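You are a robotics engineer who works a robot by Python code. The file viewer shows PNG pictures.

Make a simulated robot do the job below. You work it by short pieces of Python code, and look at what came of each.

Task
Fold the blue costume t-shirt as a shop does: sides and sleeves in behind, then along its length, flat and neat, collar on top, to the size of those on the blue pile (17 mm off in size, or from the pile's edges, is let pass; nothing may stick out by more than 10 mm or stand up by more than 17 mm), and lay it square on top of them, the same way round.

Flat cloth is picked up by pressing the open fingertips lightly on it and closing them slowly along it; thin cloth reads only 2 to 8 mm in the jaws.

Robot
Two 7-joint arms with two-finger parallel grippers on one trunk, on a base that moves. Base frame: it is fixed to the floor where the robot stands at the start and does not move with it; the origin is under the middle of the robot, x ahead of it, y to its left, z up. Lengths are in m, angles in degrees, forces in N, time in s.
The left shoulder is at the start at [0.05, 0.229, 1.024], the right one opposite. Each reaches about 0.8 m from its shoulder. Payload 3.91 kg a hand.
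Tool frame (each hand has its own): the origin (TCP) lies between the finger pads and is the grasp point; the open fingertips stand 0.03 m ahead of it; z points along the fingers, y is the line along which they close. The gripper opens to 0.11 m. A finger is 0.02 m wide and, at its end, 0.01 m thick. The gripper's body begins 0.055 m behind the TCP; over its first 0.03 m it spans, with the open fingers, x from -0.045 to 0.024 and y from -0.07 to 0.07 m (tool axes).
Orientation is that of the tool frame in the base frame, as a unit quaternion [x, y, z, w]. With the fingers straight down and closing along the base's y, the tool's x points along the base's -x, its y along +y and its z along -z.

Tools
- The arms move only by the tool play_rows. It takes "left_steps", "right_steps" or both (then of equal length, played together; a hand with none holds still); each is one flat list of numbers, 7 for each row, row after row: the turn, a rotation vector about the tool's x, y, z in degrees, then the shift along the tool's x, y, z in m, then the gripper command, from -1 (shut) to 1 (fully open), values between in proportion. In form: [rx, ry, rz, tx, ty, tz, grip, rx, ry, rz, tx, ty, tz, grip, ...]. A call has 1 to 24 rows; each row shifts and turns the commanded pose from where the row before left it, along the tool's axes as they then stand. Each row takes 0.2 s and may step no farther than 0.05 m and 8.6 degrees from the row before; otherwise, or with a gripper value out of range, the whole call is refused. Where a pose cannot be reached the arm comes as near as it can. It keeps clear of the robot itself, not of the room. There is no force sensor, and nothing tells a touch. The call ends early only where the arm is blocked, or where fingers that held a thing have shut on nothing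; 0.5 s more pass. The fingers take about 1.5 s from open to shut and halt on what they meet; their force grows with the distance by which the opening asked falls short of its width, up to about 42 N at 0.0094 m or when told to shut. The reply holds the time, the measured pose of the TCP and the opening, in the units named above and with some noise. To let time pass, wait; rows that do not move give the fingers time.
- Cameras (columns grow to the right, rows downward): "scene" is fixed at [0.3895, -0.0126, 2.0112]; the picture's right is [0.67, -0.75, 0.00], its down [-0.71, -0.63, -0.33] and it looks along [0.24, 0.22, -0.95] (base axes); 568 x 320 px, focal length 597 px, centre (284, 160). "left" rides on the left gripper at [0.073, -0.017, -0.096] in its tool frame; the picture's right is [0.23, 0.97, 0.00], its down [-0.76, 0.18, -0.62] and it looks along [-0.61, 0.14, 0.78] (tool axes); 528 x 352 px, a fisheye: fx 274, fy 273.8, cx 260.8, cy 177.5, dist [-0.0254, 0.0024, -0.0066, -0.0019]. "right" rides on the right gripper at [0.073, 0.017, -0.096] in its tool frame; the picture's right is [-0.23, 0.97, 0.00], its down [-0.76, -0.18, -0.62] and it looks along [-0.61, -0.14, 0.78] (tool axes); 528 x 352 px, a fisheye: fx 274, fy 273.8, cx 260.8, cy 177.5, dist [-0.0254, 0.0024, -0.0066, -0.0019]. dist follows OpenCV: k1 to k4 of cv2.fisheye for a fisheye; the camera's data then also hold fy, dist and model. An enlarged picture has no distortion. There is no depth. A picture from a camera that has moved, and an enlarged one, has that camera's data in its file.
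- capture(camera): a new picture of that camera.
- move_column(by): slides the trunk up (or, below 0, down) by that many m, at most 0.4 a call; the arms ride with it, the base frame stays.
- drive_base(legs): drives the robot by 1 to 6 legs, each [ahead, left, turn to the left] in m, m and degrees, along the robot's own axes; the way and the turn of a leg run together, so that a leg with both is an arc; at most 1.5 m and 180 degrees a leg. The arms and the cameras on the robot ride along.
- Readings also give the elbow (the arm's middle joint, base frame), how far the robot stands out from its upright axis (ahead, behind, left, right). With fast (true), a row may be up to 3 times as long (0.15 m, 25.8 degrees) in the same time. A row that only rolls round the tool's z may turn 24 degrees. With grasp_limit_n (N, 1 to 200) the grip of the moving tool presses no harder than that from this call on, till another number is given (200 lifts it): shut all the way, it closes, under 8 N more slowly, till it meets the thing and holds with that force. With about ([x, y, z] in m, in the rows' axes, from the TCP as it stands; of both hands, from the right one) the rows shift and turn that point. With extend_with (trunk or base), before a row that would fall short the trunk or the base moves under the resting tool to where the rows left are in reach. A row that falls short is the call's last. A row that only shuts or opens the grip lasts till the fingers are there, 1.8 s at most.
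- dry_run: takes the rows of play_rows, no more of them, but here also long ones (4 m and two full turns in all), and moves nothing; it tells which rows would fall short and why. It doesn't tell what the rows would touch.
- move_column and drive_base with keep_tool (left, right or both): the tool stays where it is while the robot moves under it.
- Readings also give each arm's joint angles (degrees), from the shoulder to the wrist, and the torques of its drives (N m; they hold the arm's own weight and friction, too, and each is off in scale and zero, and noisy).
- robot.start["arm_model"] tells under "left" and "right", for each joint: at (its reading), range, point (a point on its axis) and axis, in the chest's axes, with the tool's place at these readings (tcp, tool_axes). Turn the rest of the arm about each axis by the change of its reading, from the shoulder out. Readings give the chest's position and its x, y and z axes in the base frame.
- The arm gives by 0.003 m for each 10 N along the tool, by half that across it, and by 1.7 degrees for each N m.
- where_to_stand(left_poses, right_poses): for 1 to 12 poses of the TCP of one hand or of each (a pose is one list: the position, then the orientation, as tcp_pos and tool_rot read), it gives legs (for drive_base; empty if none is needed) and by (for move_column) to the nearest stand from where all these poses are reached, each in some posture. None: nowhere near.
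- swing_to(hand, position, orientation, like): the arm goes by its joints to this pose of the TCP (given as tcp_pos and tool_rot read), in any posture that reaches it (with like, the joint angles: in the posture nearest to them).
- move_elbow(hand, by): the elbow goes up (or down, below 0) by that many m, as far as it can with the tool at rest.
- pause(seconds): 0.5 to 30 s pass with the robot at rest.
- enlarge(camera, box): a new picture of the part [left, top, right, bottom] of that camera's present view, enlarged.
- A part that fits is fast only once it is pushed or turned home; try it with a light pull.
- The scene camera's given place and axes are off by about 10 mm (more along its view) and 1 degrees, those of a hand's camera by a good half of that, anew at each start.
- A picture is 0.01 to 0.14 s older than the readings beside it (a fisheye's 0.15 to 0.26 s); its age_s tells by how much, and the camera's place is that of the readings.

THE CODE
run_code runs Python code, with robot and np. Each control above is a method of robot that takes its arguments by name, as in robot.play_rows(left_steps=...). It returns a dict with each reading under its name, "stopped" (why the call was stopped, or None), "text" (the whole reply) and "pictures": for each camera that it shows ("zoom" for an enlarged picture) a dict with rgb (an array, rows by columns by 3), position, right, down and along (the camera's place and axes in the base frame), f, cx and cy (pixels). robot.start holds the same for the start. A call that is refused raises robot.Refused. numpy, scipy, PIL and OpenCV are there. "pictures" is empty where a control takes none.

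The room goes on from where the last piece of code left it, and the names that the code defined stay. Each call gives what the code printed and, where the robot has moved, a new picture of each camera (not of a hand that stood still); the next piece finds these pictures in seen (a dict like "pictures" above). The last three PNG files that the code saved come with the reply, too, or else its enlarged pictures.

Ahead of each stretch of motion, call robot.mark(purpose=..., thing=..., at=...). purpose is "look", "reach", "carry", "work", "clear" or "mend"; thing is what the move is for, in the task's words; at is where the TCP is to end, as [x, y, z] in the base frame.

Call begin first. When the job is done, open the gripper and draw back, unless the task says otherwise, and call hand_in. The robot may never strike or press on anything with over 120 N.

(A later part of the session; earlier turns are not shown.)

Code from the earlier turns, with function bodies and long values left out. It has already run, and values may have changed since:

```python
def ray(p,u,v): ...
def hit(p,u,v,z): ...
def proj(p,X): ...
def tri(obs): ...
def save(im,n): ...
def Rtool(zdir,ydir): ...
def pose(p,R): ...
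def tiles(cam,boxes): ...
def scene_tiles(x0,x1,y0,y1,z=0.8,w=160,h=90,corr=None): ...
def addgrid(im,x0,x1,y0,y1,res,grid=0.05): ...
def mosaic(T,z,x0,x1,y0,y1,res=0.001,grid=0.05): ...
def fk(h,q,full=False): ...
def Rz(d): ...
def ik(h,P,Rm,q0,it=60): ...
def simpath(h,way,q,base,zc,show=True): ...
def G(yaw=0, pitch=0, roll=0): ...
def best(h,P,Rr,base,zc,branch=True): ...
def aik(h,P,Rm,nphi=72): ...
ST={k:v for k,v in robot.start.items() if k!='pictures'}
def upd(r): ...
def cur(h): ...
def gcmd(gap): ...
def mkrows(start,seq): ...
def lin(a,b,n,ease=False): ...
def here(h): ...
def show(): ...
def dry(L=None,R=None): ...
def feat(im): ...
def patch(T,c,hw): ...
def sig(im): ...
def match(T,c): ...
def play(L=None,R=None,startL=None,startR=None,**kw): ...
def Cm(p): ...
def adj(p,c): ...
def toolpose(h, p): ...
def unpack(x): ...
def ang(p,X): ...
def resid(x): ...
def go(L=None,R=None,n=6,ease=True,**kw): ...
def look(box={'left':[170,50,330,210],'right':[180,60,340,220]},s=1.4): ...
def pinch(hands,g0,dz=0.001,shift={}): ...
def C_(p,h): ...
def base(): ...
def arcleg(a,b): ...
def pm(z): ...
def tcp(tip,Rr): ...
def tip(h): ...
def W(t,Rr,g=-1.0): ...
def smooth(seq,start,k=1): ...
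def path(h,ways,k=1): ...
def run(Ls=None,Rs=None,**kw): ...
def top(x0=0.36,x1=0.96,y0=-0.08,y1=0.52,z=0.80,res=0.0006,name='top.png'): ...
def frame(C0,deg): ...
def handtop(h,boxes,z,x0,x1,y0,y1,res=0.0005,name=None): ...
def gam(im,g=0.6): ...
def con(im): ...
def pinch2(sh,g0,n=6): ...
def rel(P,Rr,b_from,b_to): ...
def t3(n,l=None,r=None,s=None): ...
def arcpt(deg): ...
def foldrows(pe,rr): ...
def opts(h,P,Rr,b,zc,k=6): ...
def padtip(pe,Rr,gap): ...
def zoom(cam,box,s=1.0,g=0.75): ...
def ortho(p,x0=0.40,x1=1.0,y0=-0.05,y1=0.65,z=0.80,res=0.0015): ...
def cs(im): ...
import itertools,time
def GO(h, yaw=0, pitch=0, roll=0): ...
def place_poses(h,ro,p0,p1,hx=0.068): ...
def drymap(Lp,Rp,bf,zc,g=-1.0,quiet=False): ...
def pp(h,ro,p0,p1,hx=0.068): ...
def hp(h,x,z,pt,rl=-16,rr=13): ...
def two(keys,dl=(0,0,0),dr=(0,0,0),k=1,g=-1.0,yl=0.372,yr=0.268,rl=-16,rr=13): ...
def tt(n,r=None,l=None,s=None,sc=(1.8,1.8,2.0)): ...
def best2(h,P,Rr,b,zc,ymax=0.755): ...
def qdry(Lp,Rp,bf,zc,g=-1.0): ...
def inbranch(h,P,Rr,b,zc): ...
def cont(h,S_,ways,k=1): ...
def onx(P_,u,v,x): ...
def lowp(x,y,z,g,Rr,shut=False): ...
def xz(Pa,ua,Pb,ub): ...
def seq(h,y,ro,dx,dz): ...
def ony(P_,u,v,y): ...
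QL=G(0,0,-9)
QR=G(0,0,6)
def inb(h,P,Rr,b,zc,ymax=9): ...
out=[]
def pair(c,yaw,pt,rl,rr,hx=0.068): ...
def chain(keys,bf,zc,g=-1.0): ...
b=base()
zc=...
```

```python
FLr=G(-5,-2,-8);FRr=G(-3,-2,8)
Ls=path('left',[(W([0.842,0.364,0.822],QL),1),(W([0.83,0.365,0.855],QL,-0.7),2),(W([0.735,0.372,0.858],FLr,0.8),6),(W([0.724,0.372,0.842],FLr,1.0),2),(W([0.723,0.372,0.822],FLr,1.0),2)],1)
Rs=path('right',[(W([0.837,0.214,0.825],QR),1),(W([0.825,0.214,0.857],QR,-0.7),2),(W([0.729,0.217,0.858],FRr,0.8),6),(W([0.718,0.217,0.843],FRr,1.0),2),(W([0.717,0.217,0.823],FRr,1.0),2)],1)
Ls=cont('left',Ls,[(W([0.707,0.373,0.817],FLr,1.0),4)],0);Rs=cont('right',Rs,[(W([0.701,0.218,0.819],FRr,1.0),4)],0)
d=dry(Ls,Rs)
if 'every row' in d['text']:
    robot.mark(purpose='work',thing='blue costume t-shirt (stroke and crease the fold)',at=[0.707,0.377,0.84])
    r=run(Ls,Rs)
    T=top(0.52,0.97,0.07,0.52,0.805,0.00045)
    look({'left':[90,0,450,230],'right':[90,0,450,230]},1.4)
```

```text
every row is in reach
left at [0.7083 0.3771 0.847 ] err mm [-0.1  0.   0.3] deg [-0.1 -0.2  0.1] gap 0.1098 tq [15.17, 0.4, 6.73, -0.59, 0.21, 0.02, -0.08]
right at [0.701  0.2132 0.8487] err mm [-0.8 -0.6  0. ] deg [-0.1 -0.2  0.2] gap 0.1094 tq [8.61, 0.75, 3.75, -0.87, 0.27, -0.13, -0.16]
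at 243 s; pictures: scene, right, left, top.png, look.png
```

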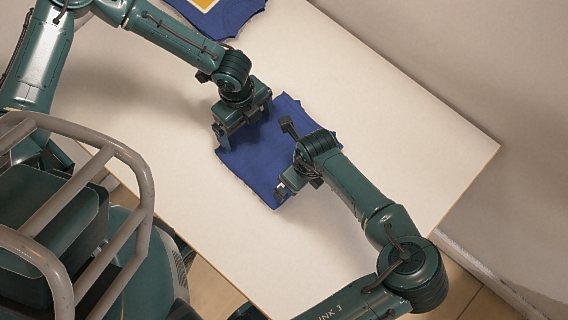

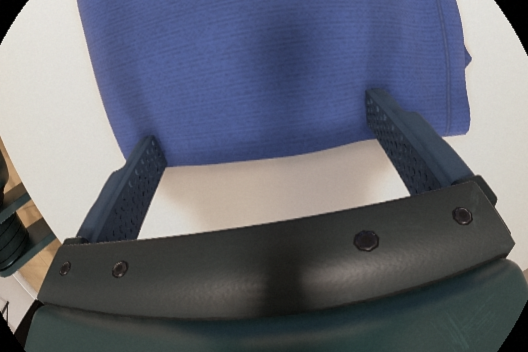

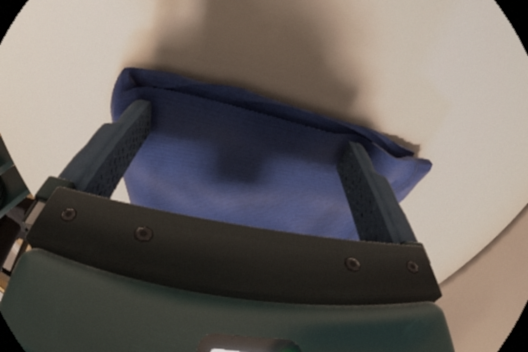

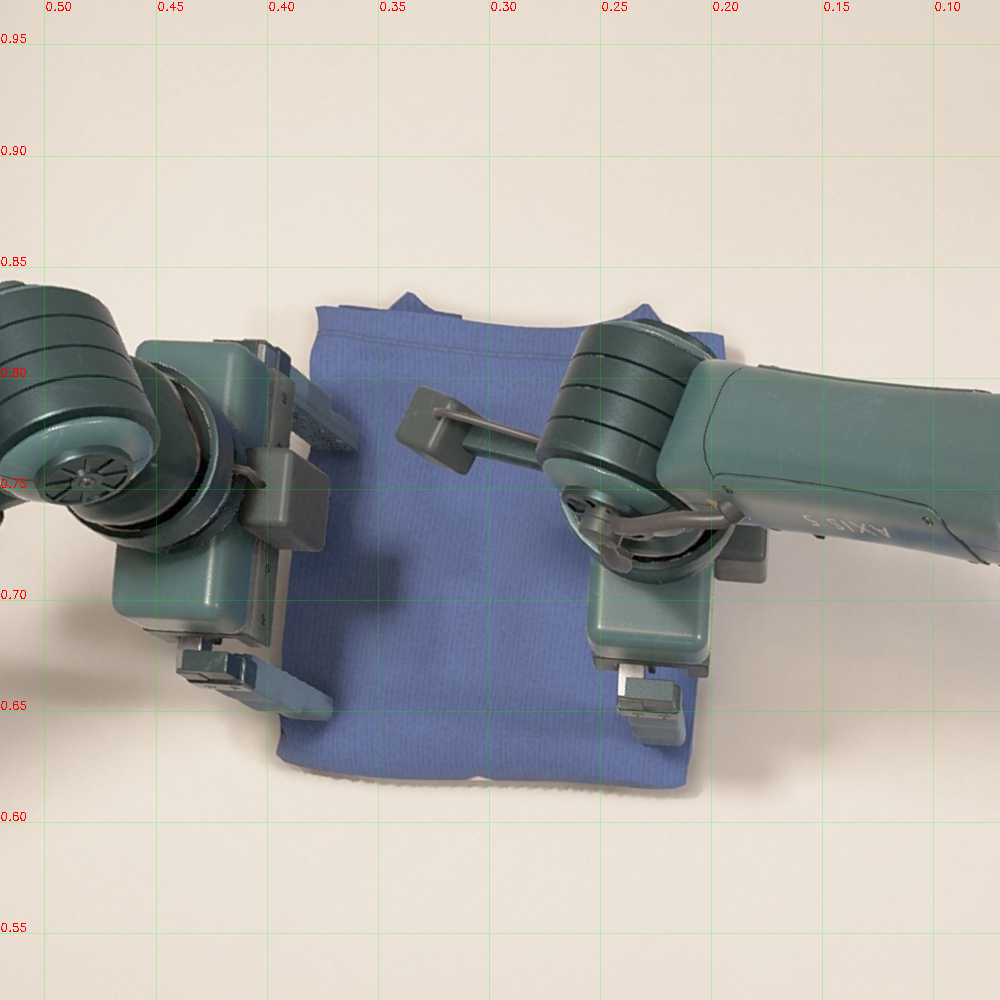

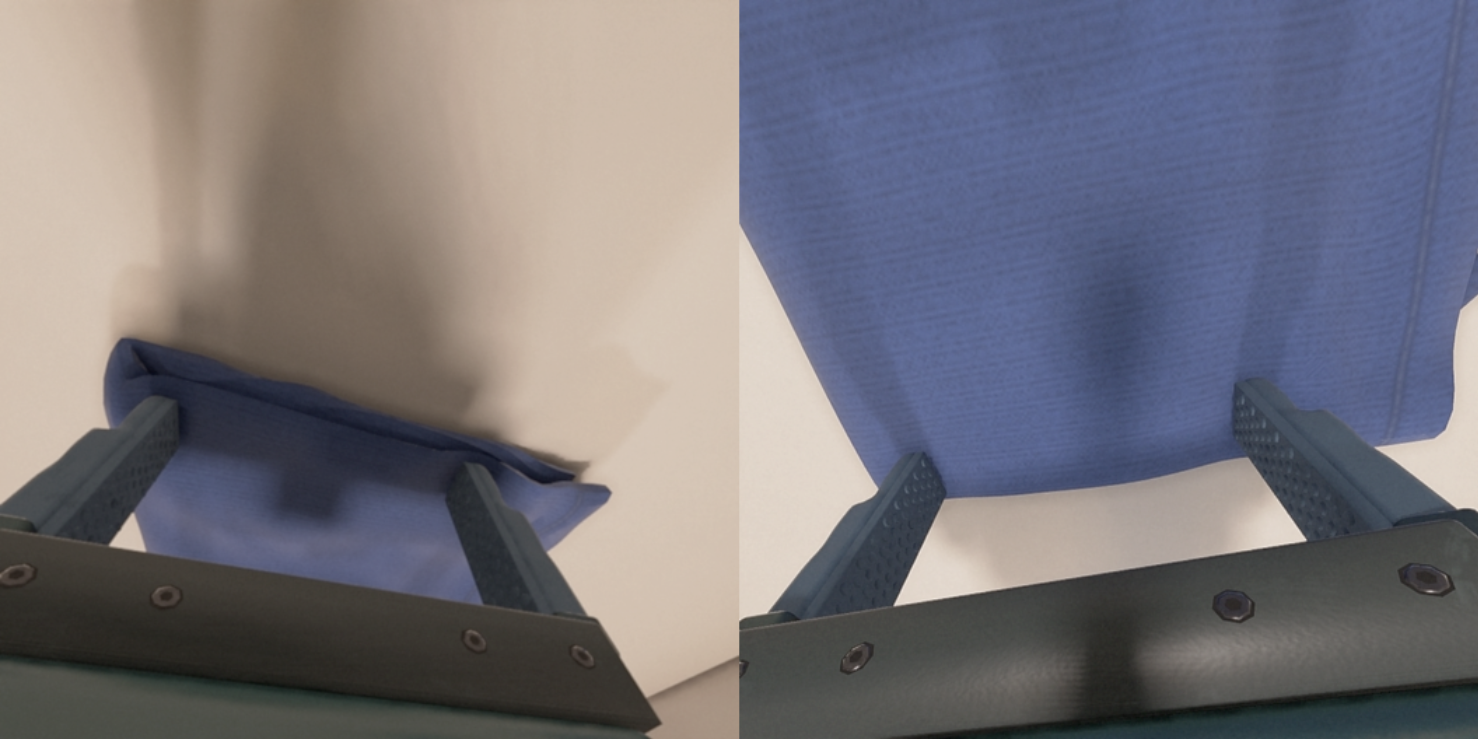

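```python
Ls=path('left',[(W([0.685,0.374,0.817],FLr,1.0),5)],0);Rs=path('right',[(W([0.687,0.219,0.819],FRr,1.0),5)],0)
robot.mark(purpose='work',thing='blue costume t-shirt (stroke and crease the fold)',at=[0.686,0.378,0.847])
r=run(Ls,Rs)
T=top(0.52,0.97,0.07,0.52,0.805,0.00045)
look({'left':[90,0,450,230],'right':[200,0,500,200]},1.4)
```

```text
left at [0.6861 0.3777 0.8465] err mm [-0.3 -0.4 -0.2] deg [-0.1 -0.2  0.1] gap 0.1098 tq [15.45, 0.62, 6.82, -0.01, 0.23, -0.03, -0.07]
right at [0.6867 0.2141 0.8486] err mm [-1.1 -0.7 -0.1] deg [-0.1 -0.2  0.2] gap 0.1094 tq [8.52, -0.01, 2.79, -0.27, 0.17, -0.17, -0.1]
at 245 s; pictures: scene, right, left, top.png, look.png
```

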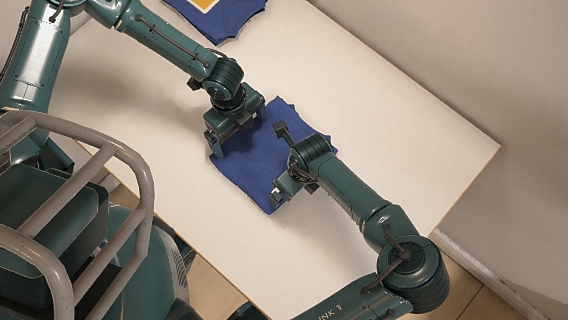

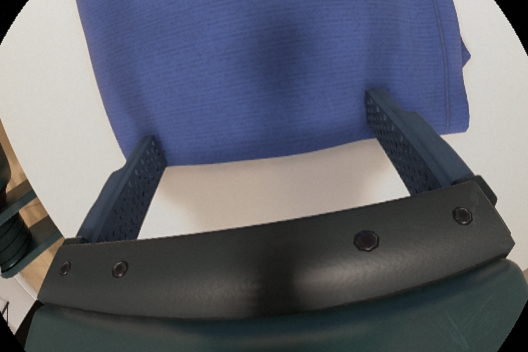

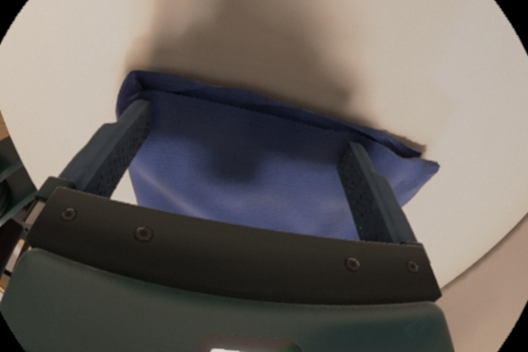

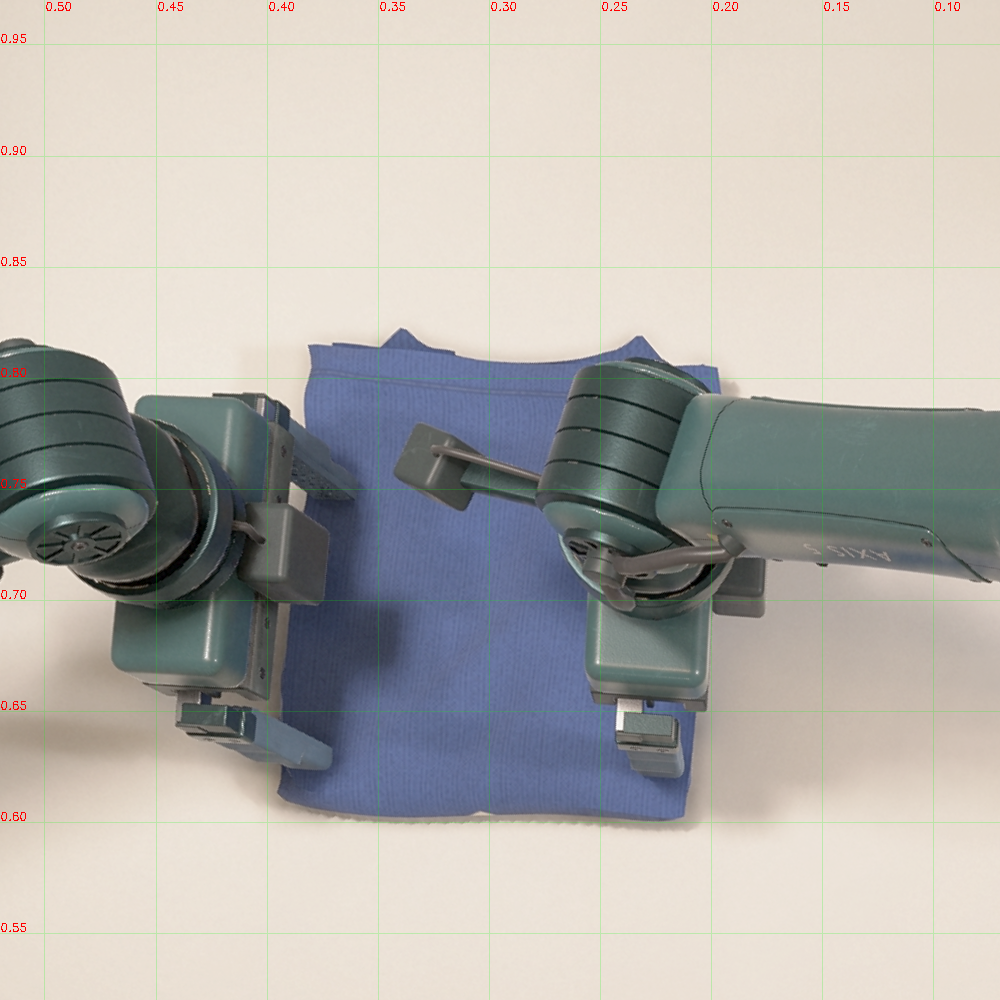

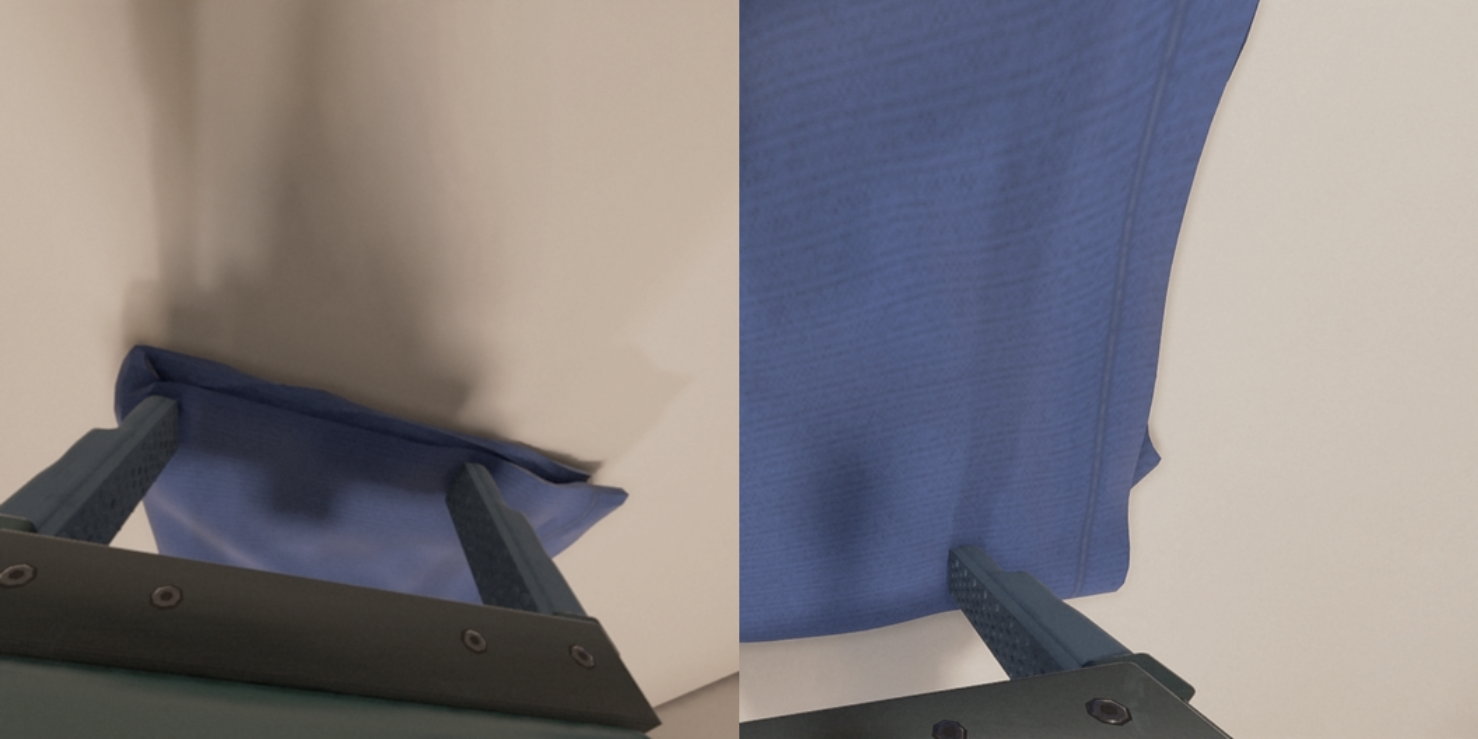

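```python
Ls=path('left',[(W([0.684,0.374,0.806],FLr,1.0),3)],0);Rs=path('right',[(W([0.686,0.219,0.809],FRr,1.0),3)],0)
robot.mark(purpose='work',thing='blue costume t-shirt (crease the fold)',at=[0.685,0.378,0.836])
r=run(Ls,Rs)
look({'left':[90,0,450,230],'right':[90,0,450,230]},1.4)
```

```text
left at [0.6852 0.3775 0.8376] err mm [-0.2 -0.6  1.9] deg [-0.1 -0.4  0.1] gap 0.1098 tq [13.57, 0.36, 4.81, 0.29, 0.17, -0.04, 0.0]
right at [0.6868 0.2147 0.8411] err mm [-0.  -0.1  2.4] deg [-0.  -0.7  0.1] gap 0.1094 tq [6.79, 0.57, 1.88, -0.66, 0.51, -0.04, -0.2]
at 246 s; pictures: scene, right, left, look.png
```

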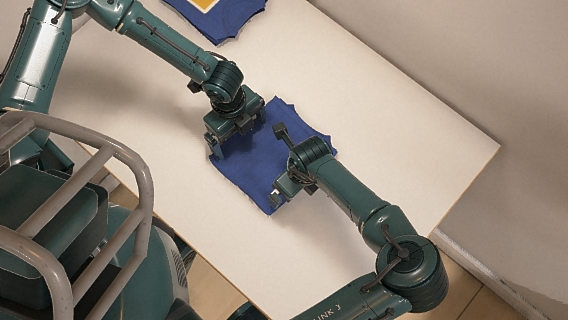

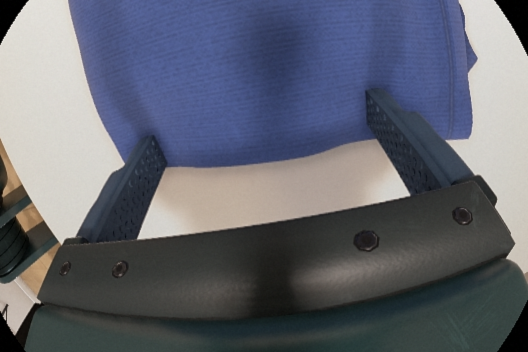

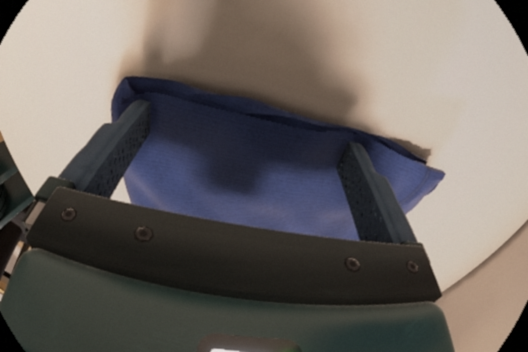

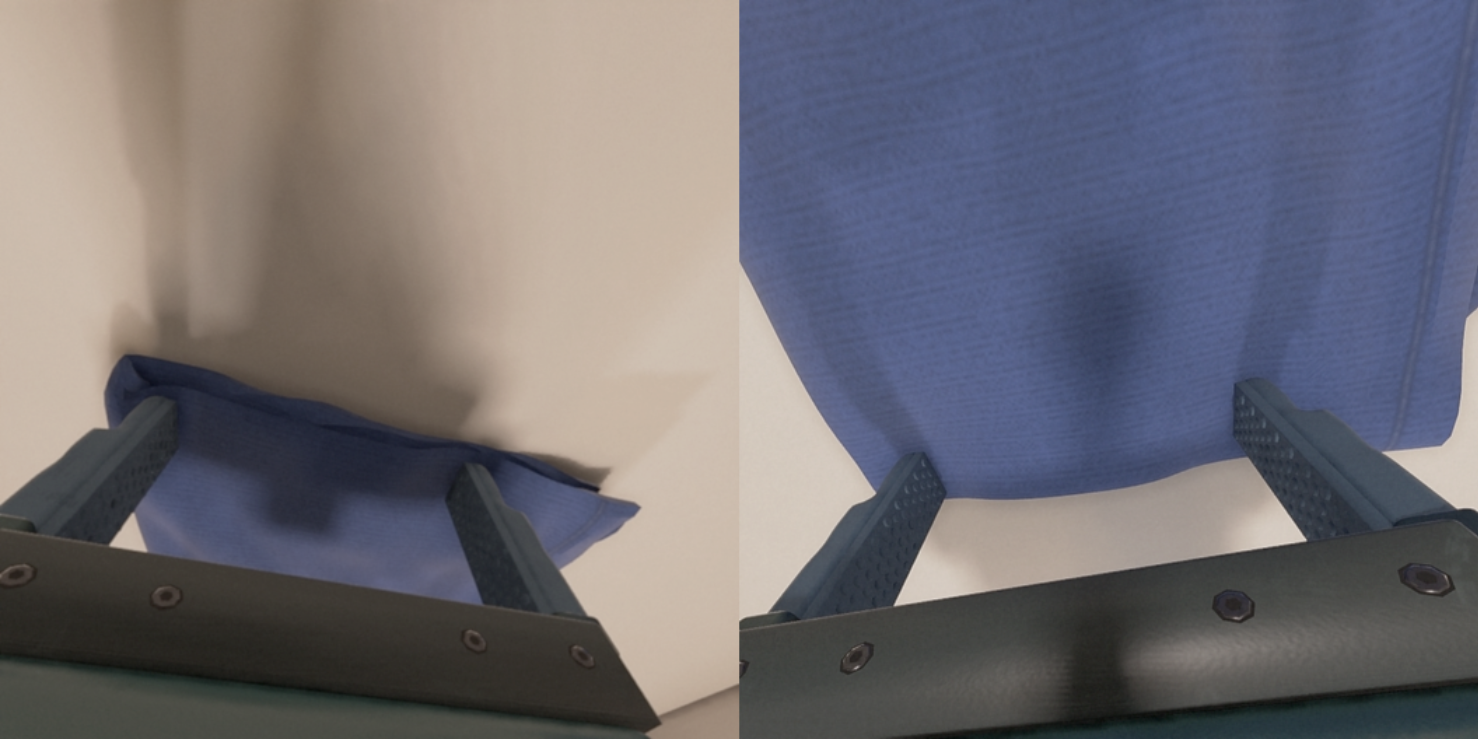

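```python
bmid=(0.25,0.07,-14);b=base()
c0=np.array([0.685,0.2965,0]);cF,RF=rel([0.6215,0.036,0],Rz(-87),bmid,b);th=np.degrees(RF.as_rotvec()[2]);print(cF,th)
FL0=G(-5,0.3,-8);FR0=G(-3,0.3,8)
A={'left':W([0.684,0.374,0.8032],FL0,1.0),'right':W([0.686,0.219,0.8066],FR0,1.0)}
def rig(w_,u):
    q=Rz(th*u);return (q.apply(w_[0]-c0)+c0+(cF-c0)*u,q*w_[1],1.0)
n=15;U=[0.5*(i/n)+0.5*(0.5-0.5*np.cos(np.pi*i/n)) for i in range(1,n+1)]
Ls=path('left',[(A['left'],2)],0);Rs=path('right',[(A['right'],2)],0)
L2=[rig(A['left'],u) for u in U];R2=[rig(A['right'],u) for u in U]
d=dry(Ls+L2,Rs+R2)
if 'every row' in d['text']:
    robot.mark(purpose='carry',thing='blue costume t-shirt (slide to the table edge for a flat grip)',at=[0.70,0.036,0.835])
    r=run(Ls,Rs)
    r=run(L2,R2);show()
    T=top(0.42,0.92,0.02,0.52,0.805,0.0005)
```

```text
[0.64211715 0.31879387 0.        ] -74.82802916569946
every row is in reach
left at [0.6847 0.3777 0.8366] err mm [ 0.5 -0.5  3.7] deg [-0.2  0.   0.1] gap 0.1098 tq [11.3, -0.31, 3.08, 0.28, 0.0, -0.21, -0.06]
right at [0.6854 0.2148 0.8395] err mm [-0.2 -0.   3.2] deg [ 0.2 -0.2  0. ] gap 0.1094 tq [6.05, -0.15, 2.0, -0.3, 0.46, 0.03, -0.19]
left at [0.7203 0.34   0.836 ] err mm [-0.4 -0.9  3.1] deg [0.2 0.1 0.2] gap 0.1098 tq [13.68, 0.24, 4.65, -0.95, -0.27, 0.48, -0.24]
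right at [0.5634 0.2964 0.8392] err mm [-0.1 -0.4  2.9] deg [-0.2 -0.2  0.3] gap 0.1094 tq [5.01, -0.05, 1.78, 0.44, 0.81, -0.49, -0.18]
left [0.7203, 0.34, 0.836] [0.993, 0.09, -0.07, 0.007] gap 0.1098 q [93.9, 21.8, -116.9, 89.8, 102.9, -66.5, -105.2] tq [13.68, 0.24, 4.65, -0.95, -0.27, 0.48, -0.24] elb [0.6269, 0.5899, 1.1511]
right [0.5634, 0.2964, 0.8392] [0.991, 0.109, 0.071, -0.003] gap 0.1094 q [100.1, 0.1, -120.1, 117.2, -103.6, 61.1, 105.7] tq [5.01, -0.05, 1.78, 0.44, 0.81, -0.49, -0.18] elb [0.6231, 0.0499, 1.184]
base [0.2699, 0.2735, -1.6] chest [0.2716, 0.2737, 1.1398] out [0.56, 0.3, 0.4, 0.3] t 250.4
at 251 s; pictures: scene, right, left, top.png
```

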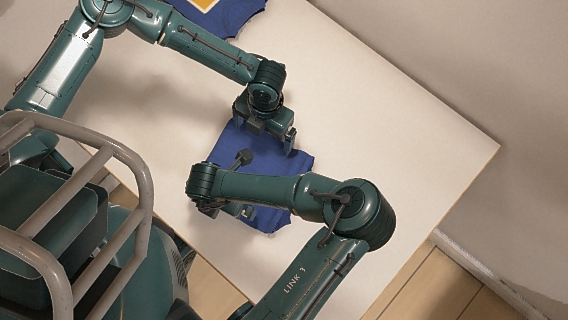

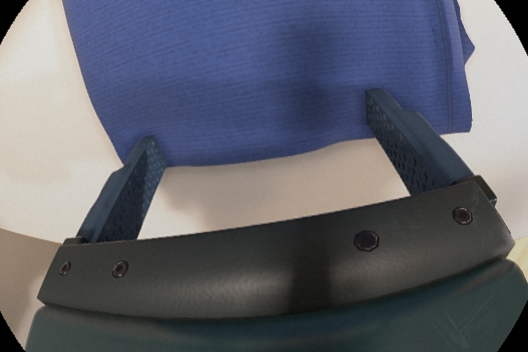

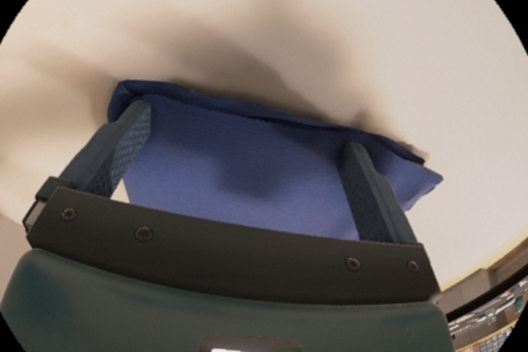

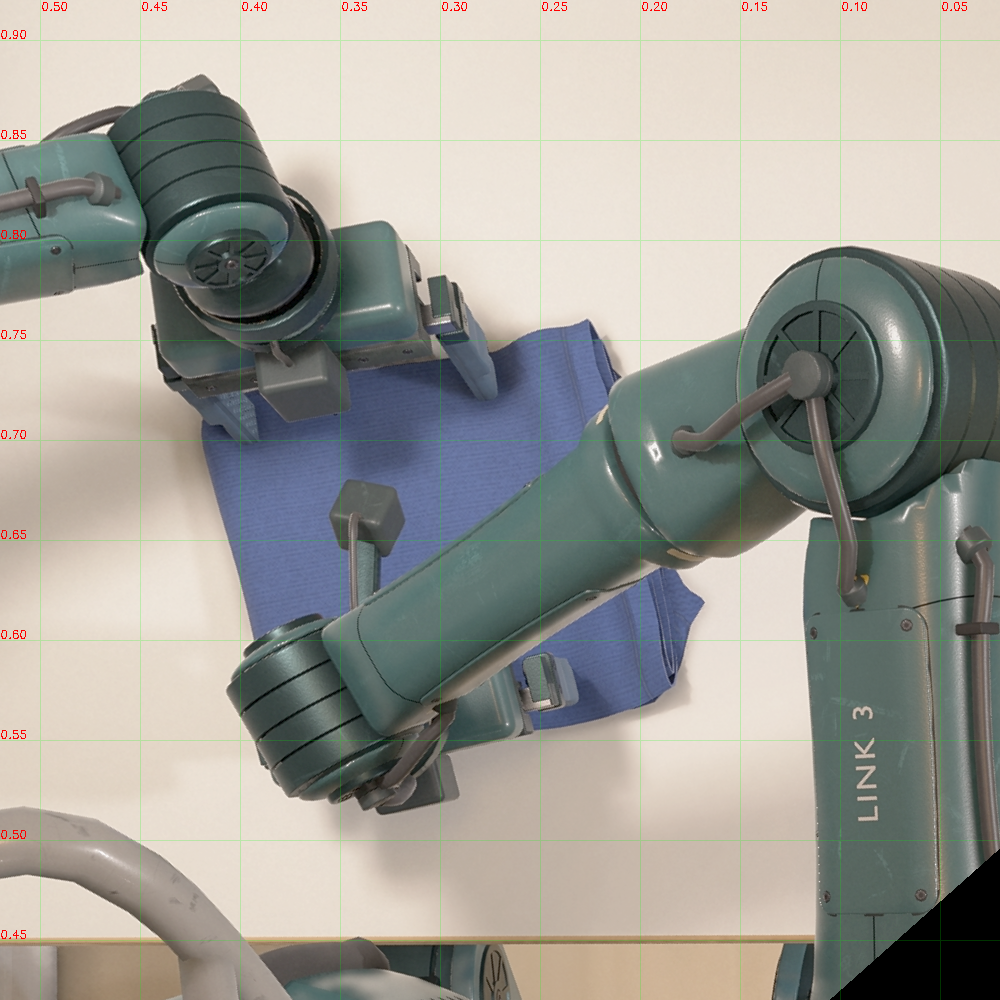

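```python
lg=arcleg(base(),(0.24,0.076,-14));print(lg)
robot.mark(purpose='carry',thing='blue costume t-shirt (slide to the table edge for a flat grip)',at=[0.69,0.04,0.835])
r=upd(robot.drive_base(legs=[lg]));CMD={};show();print(tip('left'),tip('right'))
T=top(0.42,0.85,-0.18,0.25,0.80,0.00045)
p1,i1=zoom('right',[330,0,528,200],1.8,0.6);p2,i2=zoom('left',[340,90,510,240],1.8,0.6);save(i1,'z1.png');save(i2,'z2.png')
```

```text
[-0.004086030505066832, -0.20054487706365207, -12.171970834300534]
left [0.6927, 0.0482, 0.8364] [0.997, -0.021, -0.071, 0.0] gap 0.1098 q [94.0, 21.8, -116.8, 89.9, 102.8, -66.5, -105.4] tq [13.86, 0.39, 4.76, -0.75, -0.18, 0.26, -0.05] elb [0.6561, 0.312, 1.1512]
right [0.5296, 0.0407, 0.8389] [0.997, -0.003, 0.074, 0.004] gap 0.1094 q [100.0, -0.2, -120.1, 117.2, -104.1, 61.2, 106.6] tq [5.18, 0.6, 1.01, 0.4, 0.87, -0.16, -0.13] elb [0.5339, -0.2122, 1.1841]
base [0.2392, 0.081, -14.3] chest [0.2403, 0.0809, 1.1396] out [0.56, 0.3, 0.4, 0.3] t 253.0
[0.68845062 0.04828951 0.80670261] [0.53402813 0.04044728 0.80922968]
at 254 s; pictures: scene, right, left, top.png, z1.png, z2.png
```

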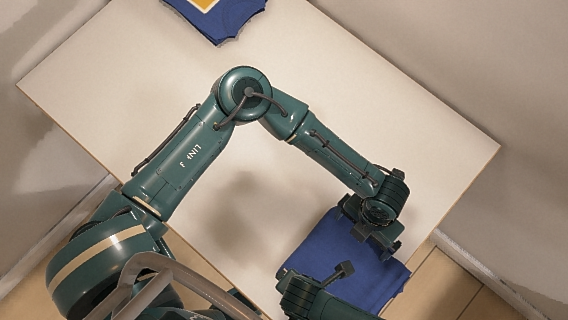

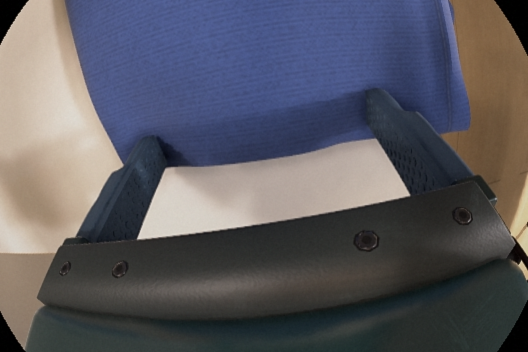

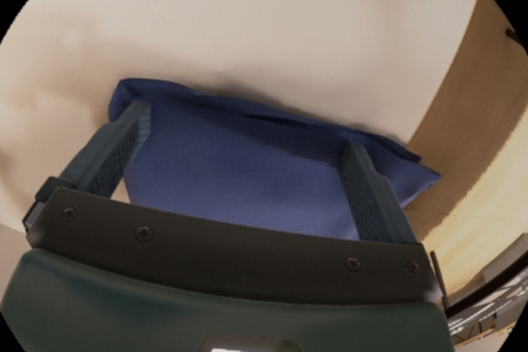

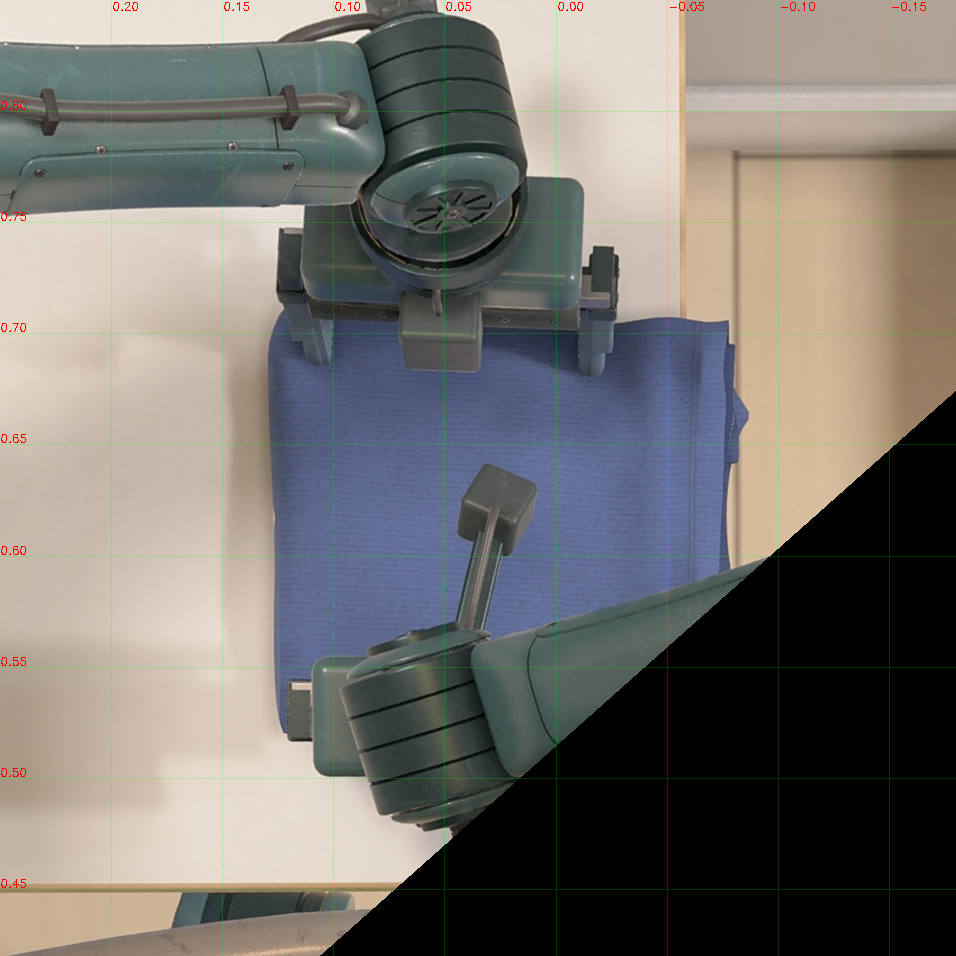

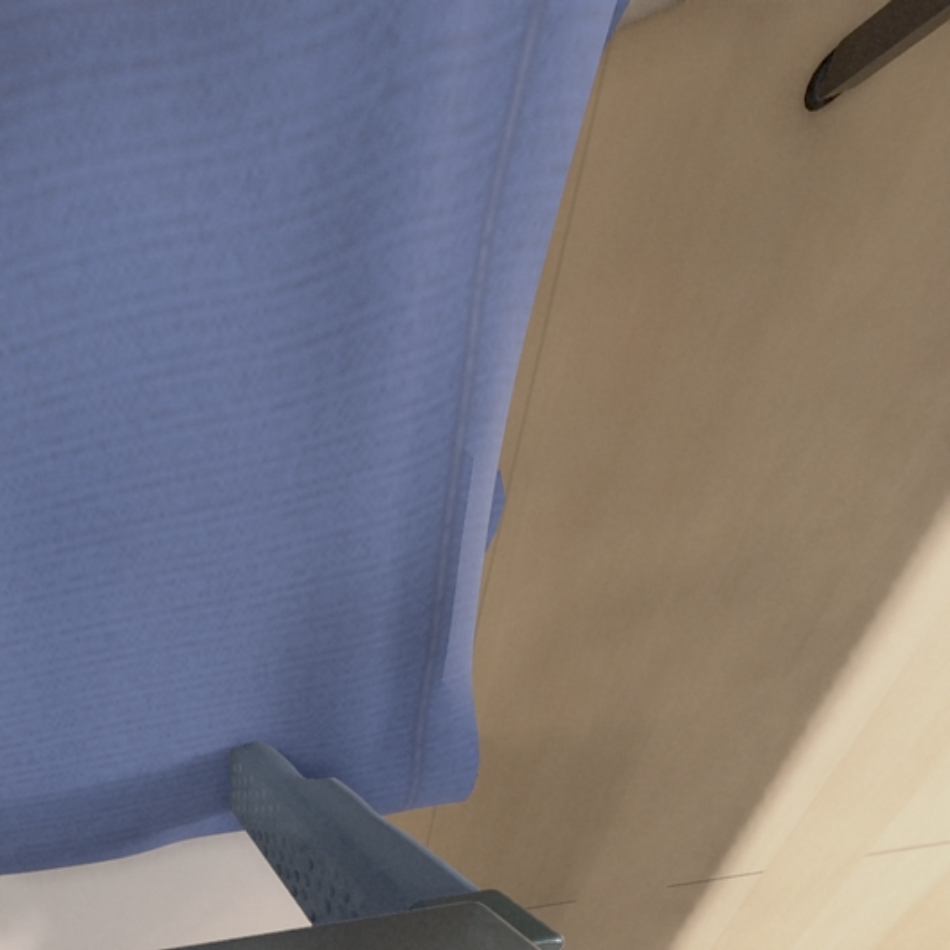

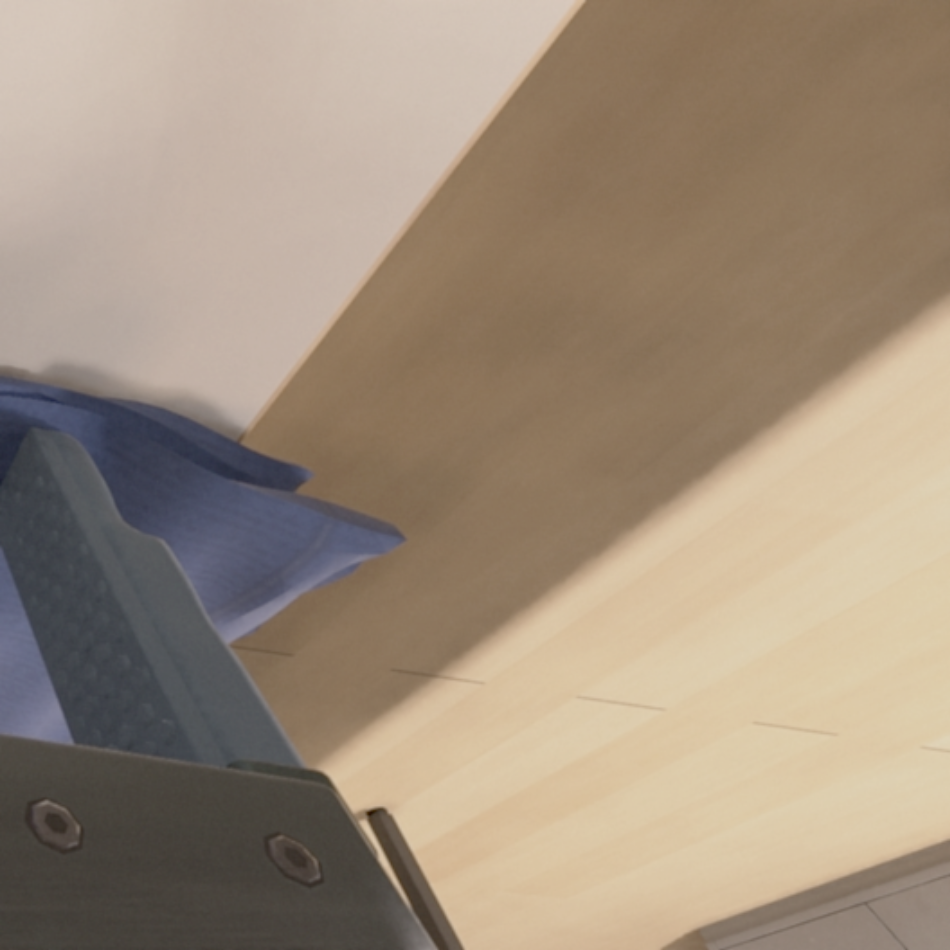

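```python
pl,rl_=cur('left');pr,rr_=cur('right');tl,tr=tip('left'),tip('right')
Ls=path('left',[(W(tl+[0,-0.016,-0.0028],rl_,1.0),3)],0);Rs=path('right',[(W(tr+[0,-0.016,-0.0028],rr_,1.0),3)],0)
Ls=cont('left',Ls,[(W(tl+[0,-0.016,0.028],rl_,1.0),2),(W(tl+[0.005,-0.014,0.085],G(-86,-10,-16),0.5),3)])
Rs=cont('right',Rs,[(W(tr+[0,-0.016,0.028],rr_,1.0),2),(W(tr+[0.02,-0.014,0.085],G(-86,-10,3),0.5),3)])
d=dry(Ls,Rs)
if 'every row' in d['text']:
    robot.mark(purpose='reach',thing='blue costume t-shirt (overhanging shoulders)',at=[0.69,-0.15,0.84])
    r=run(Ls,Rs)
    T=top(0.42,0.85,-0.18,0.25,0.80,0.00045)
    r=upd(robot.drive_base(legs=[arcleg(base(),(0.245,-0.10,-30))]));CMD={};show();print(tip('left'),tip('right'))
    T=top(0.42,0.85,-0.18,0.25,0.80,0.00045,'z3.png')
```

```text
every row is in reach
left at [0.7026 0.0294 0.9188] err mm [ 0.6 -0.5 -1.3] deg [-0.1 -0.2 -0.3] gap 0.0825 tq [17.54, 0.68, 6.6, -0.84, 0.19, -0.22, 0.0]
right at [0.5532 0.0208 0.9237] err mm [ 0.4 -0.3 -0. ] deg [ 0.1  0.  -0.1] gap 0.0821 tq [7.14, 0.46, 3.46, -0.79, 0.06, -0.17, -0.19]
left [0.6793, -0.266, 0.9184] [0.983, -0.083, -0.129, -0.098] gap 0.0825 q [99.3, 14.5, -112.1, 76.9, 117.0, -86.5, -104.2] tq [18.07, 1.0, 6.63, -0.96, 0.25, -0.29, -0.03] elb [0.6929, -0.019, 1.1811]
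right [0.5326, -0.2368, 0.9236] [0.991, -0.096, 0.035, -0.085] gap 0.0821 q [105.8, 15.8, -110.2, 118.9, -85.4, 58.7, 81.9] tq [7.71, 0.35, 3.52, -0.55, 0.12, -0.21, -0.14] elb [0.4019, -0.5251, 1.2151]
base [0.2454, -0.1009, -29.0] chest [0.2454, -0.1001, 1.1393] out [0.58, 0.3, 0.36, 0.36] t 258.7
[ 0.67217551 -0.25957383  0.88997561] [ 0.53517135 -0.23194627  0.89410713]
at 259 s; pictures: scene, right, left, top.png, z3.png
```

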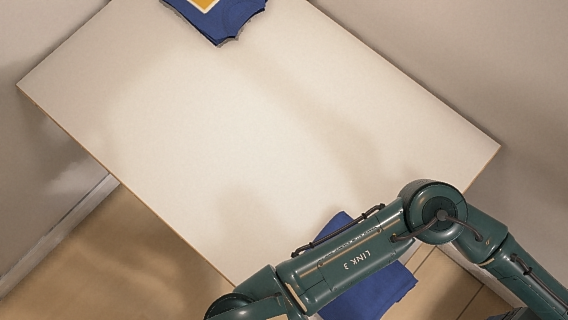

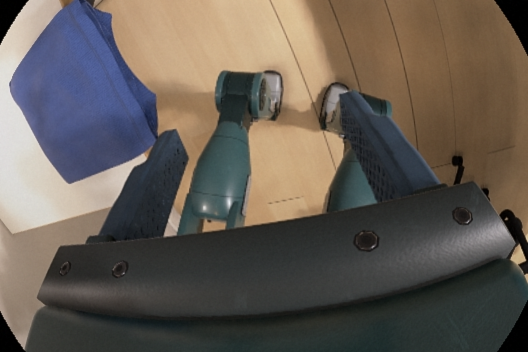

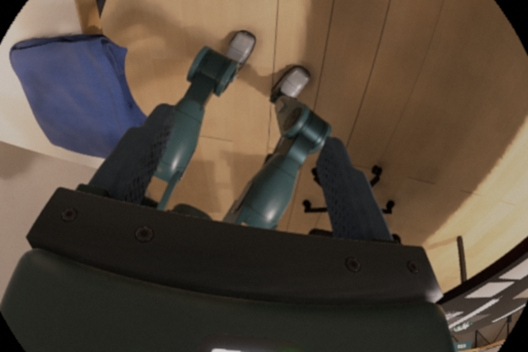

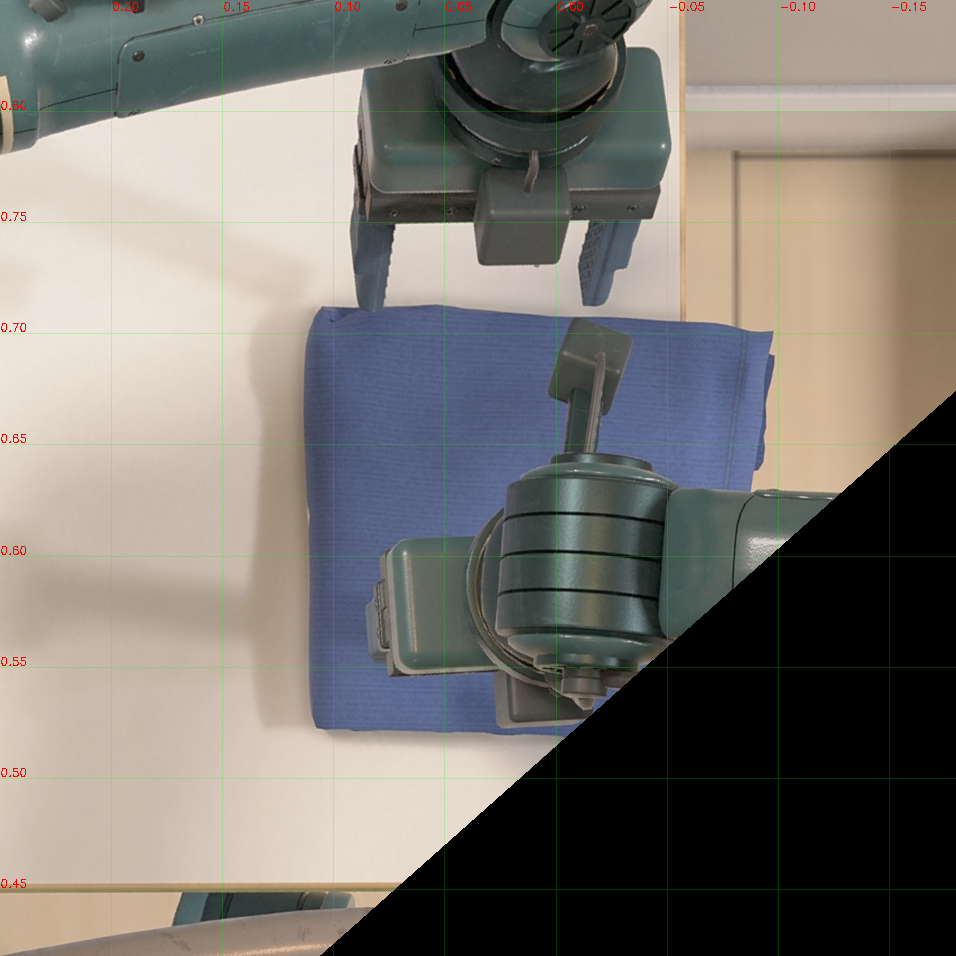

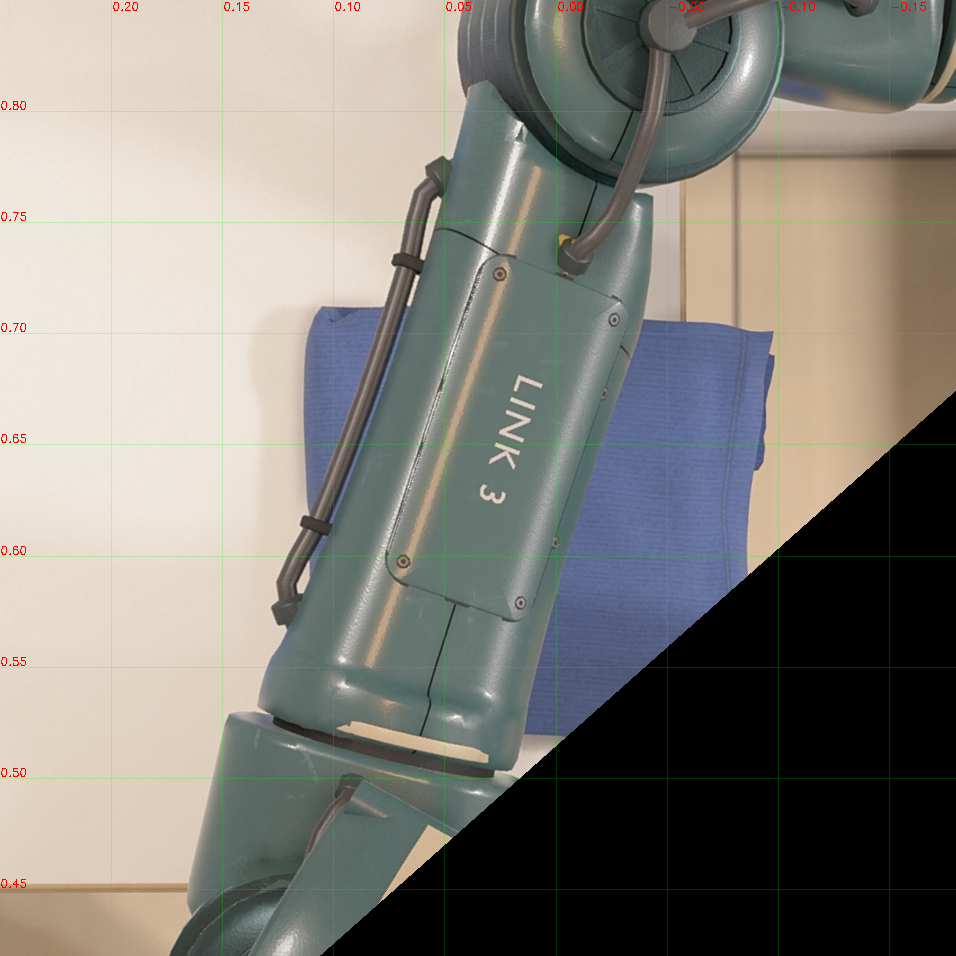

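```python
a1,ia=zoom('right',[30,0,200,190],1.5,0.6);b1,ib=zoom('left',[40,0,190,170],1.5,0.6)
save(np.hstack([ib,ia]),'z3.png')
g66=gcmd(0.066);SL=G(-90,-60,-20);SR=G(-90,-60,0)
Ls=path('left',[(W([0.675,-0.185,0.855],G(-95,-36,-19),gcmd(0.072)),4),(W([0.676,-0.135,0.822],SL,g66),4)],1)
Rs=path('right',[(W([0.538,-0.175,0.858],G(-95,-36,1),gcmd(0.072)),4),(W([0.540,-0.135,0.824],SR,g66),4)],1)
d=dry(Ls,Rs)
if 'every row' in d['text']:
    robot.mark(purpose='reach',thing='blue costume t-shirt (overhanging shoulders)',at=[0.686,-0.16,0.836])
    r=run(Ls,Rs);show()
    p1,i1=zoom('right',[170,0,390,220],1.8,0.6);p2,i2=zoom('left',[150,20,370,240],1.8,0.6);save(i1,'z1.png');save(i2,'z2.png')
```

```text
every row is in reach
left at [ 0.6856 -0.1595  0.8361] err mm [-0.7 -0.1  0. ] deg [-0.  -0.1  0.1] gap 0.0673 tq [18.73, 0.13, 3.26, -1.58, 0.18, -1.25, -0.07]
right at [ 0.5395 -0.1614  0.8393] err mm [-0.5 -0.4  0.3] deg [-0.1 -0.1  0.1] gap 0.0661 tq [7.51, -1.53, 3.29, 1.81, 0.63, -0.36, -0.2]
left [0.6856, -0.1595, 0.8361] [0.853, 0.088, -0.15, -0.492] gap 0.0673 q [84.7, 0.8, -133.3, 51.9, 122.0, -115.2, -95.3] tq [18.73, 0.13, 3.26, -1.58, 0.18, -1.25, -0.07] elb [0.6641, -0.0832, 1.097]
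right [0.5395, -0.1614, 0.8393] [0.866, 0.001, 0.0, -0.499] gap 0.0661 q [62.2, 24.7, -96.0, 101.8, -62.9, 39.9, 20.0] tq [7.51, -1.53, 3.29, 1.81, 0.63, -0.36, -0.2] elb [0.347, -0.546, 1.002]
base [0.2454, -0.1013, -29.0] chest [0.2452, -0.1001, 1.1393] out [0.6, 0.3, 0.3, 0.4] t 260.7
at 261 s; pictures: scene, right, left, z3.png, z1.png, z2.png
```

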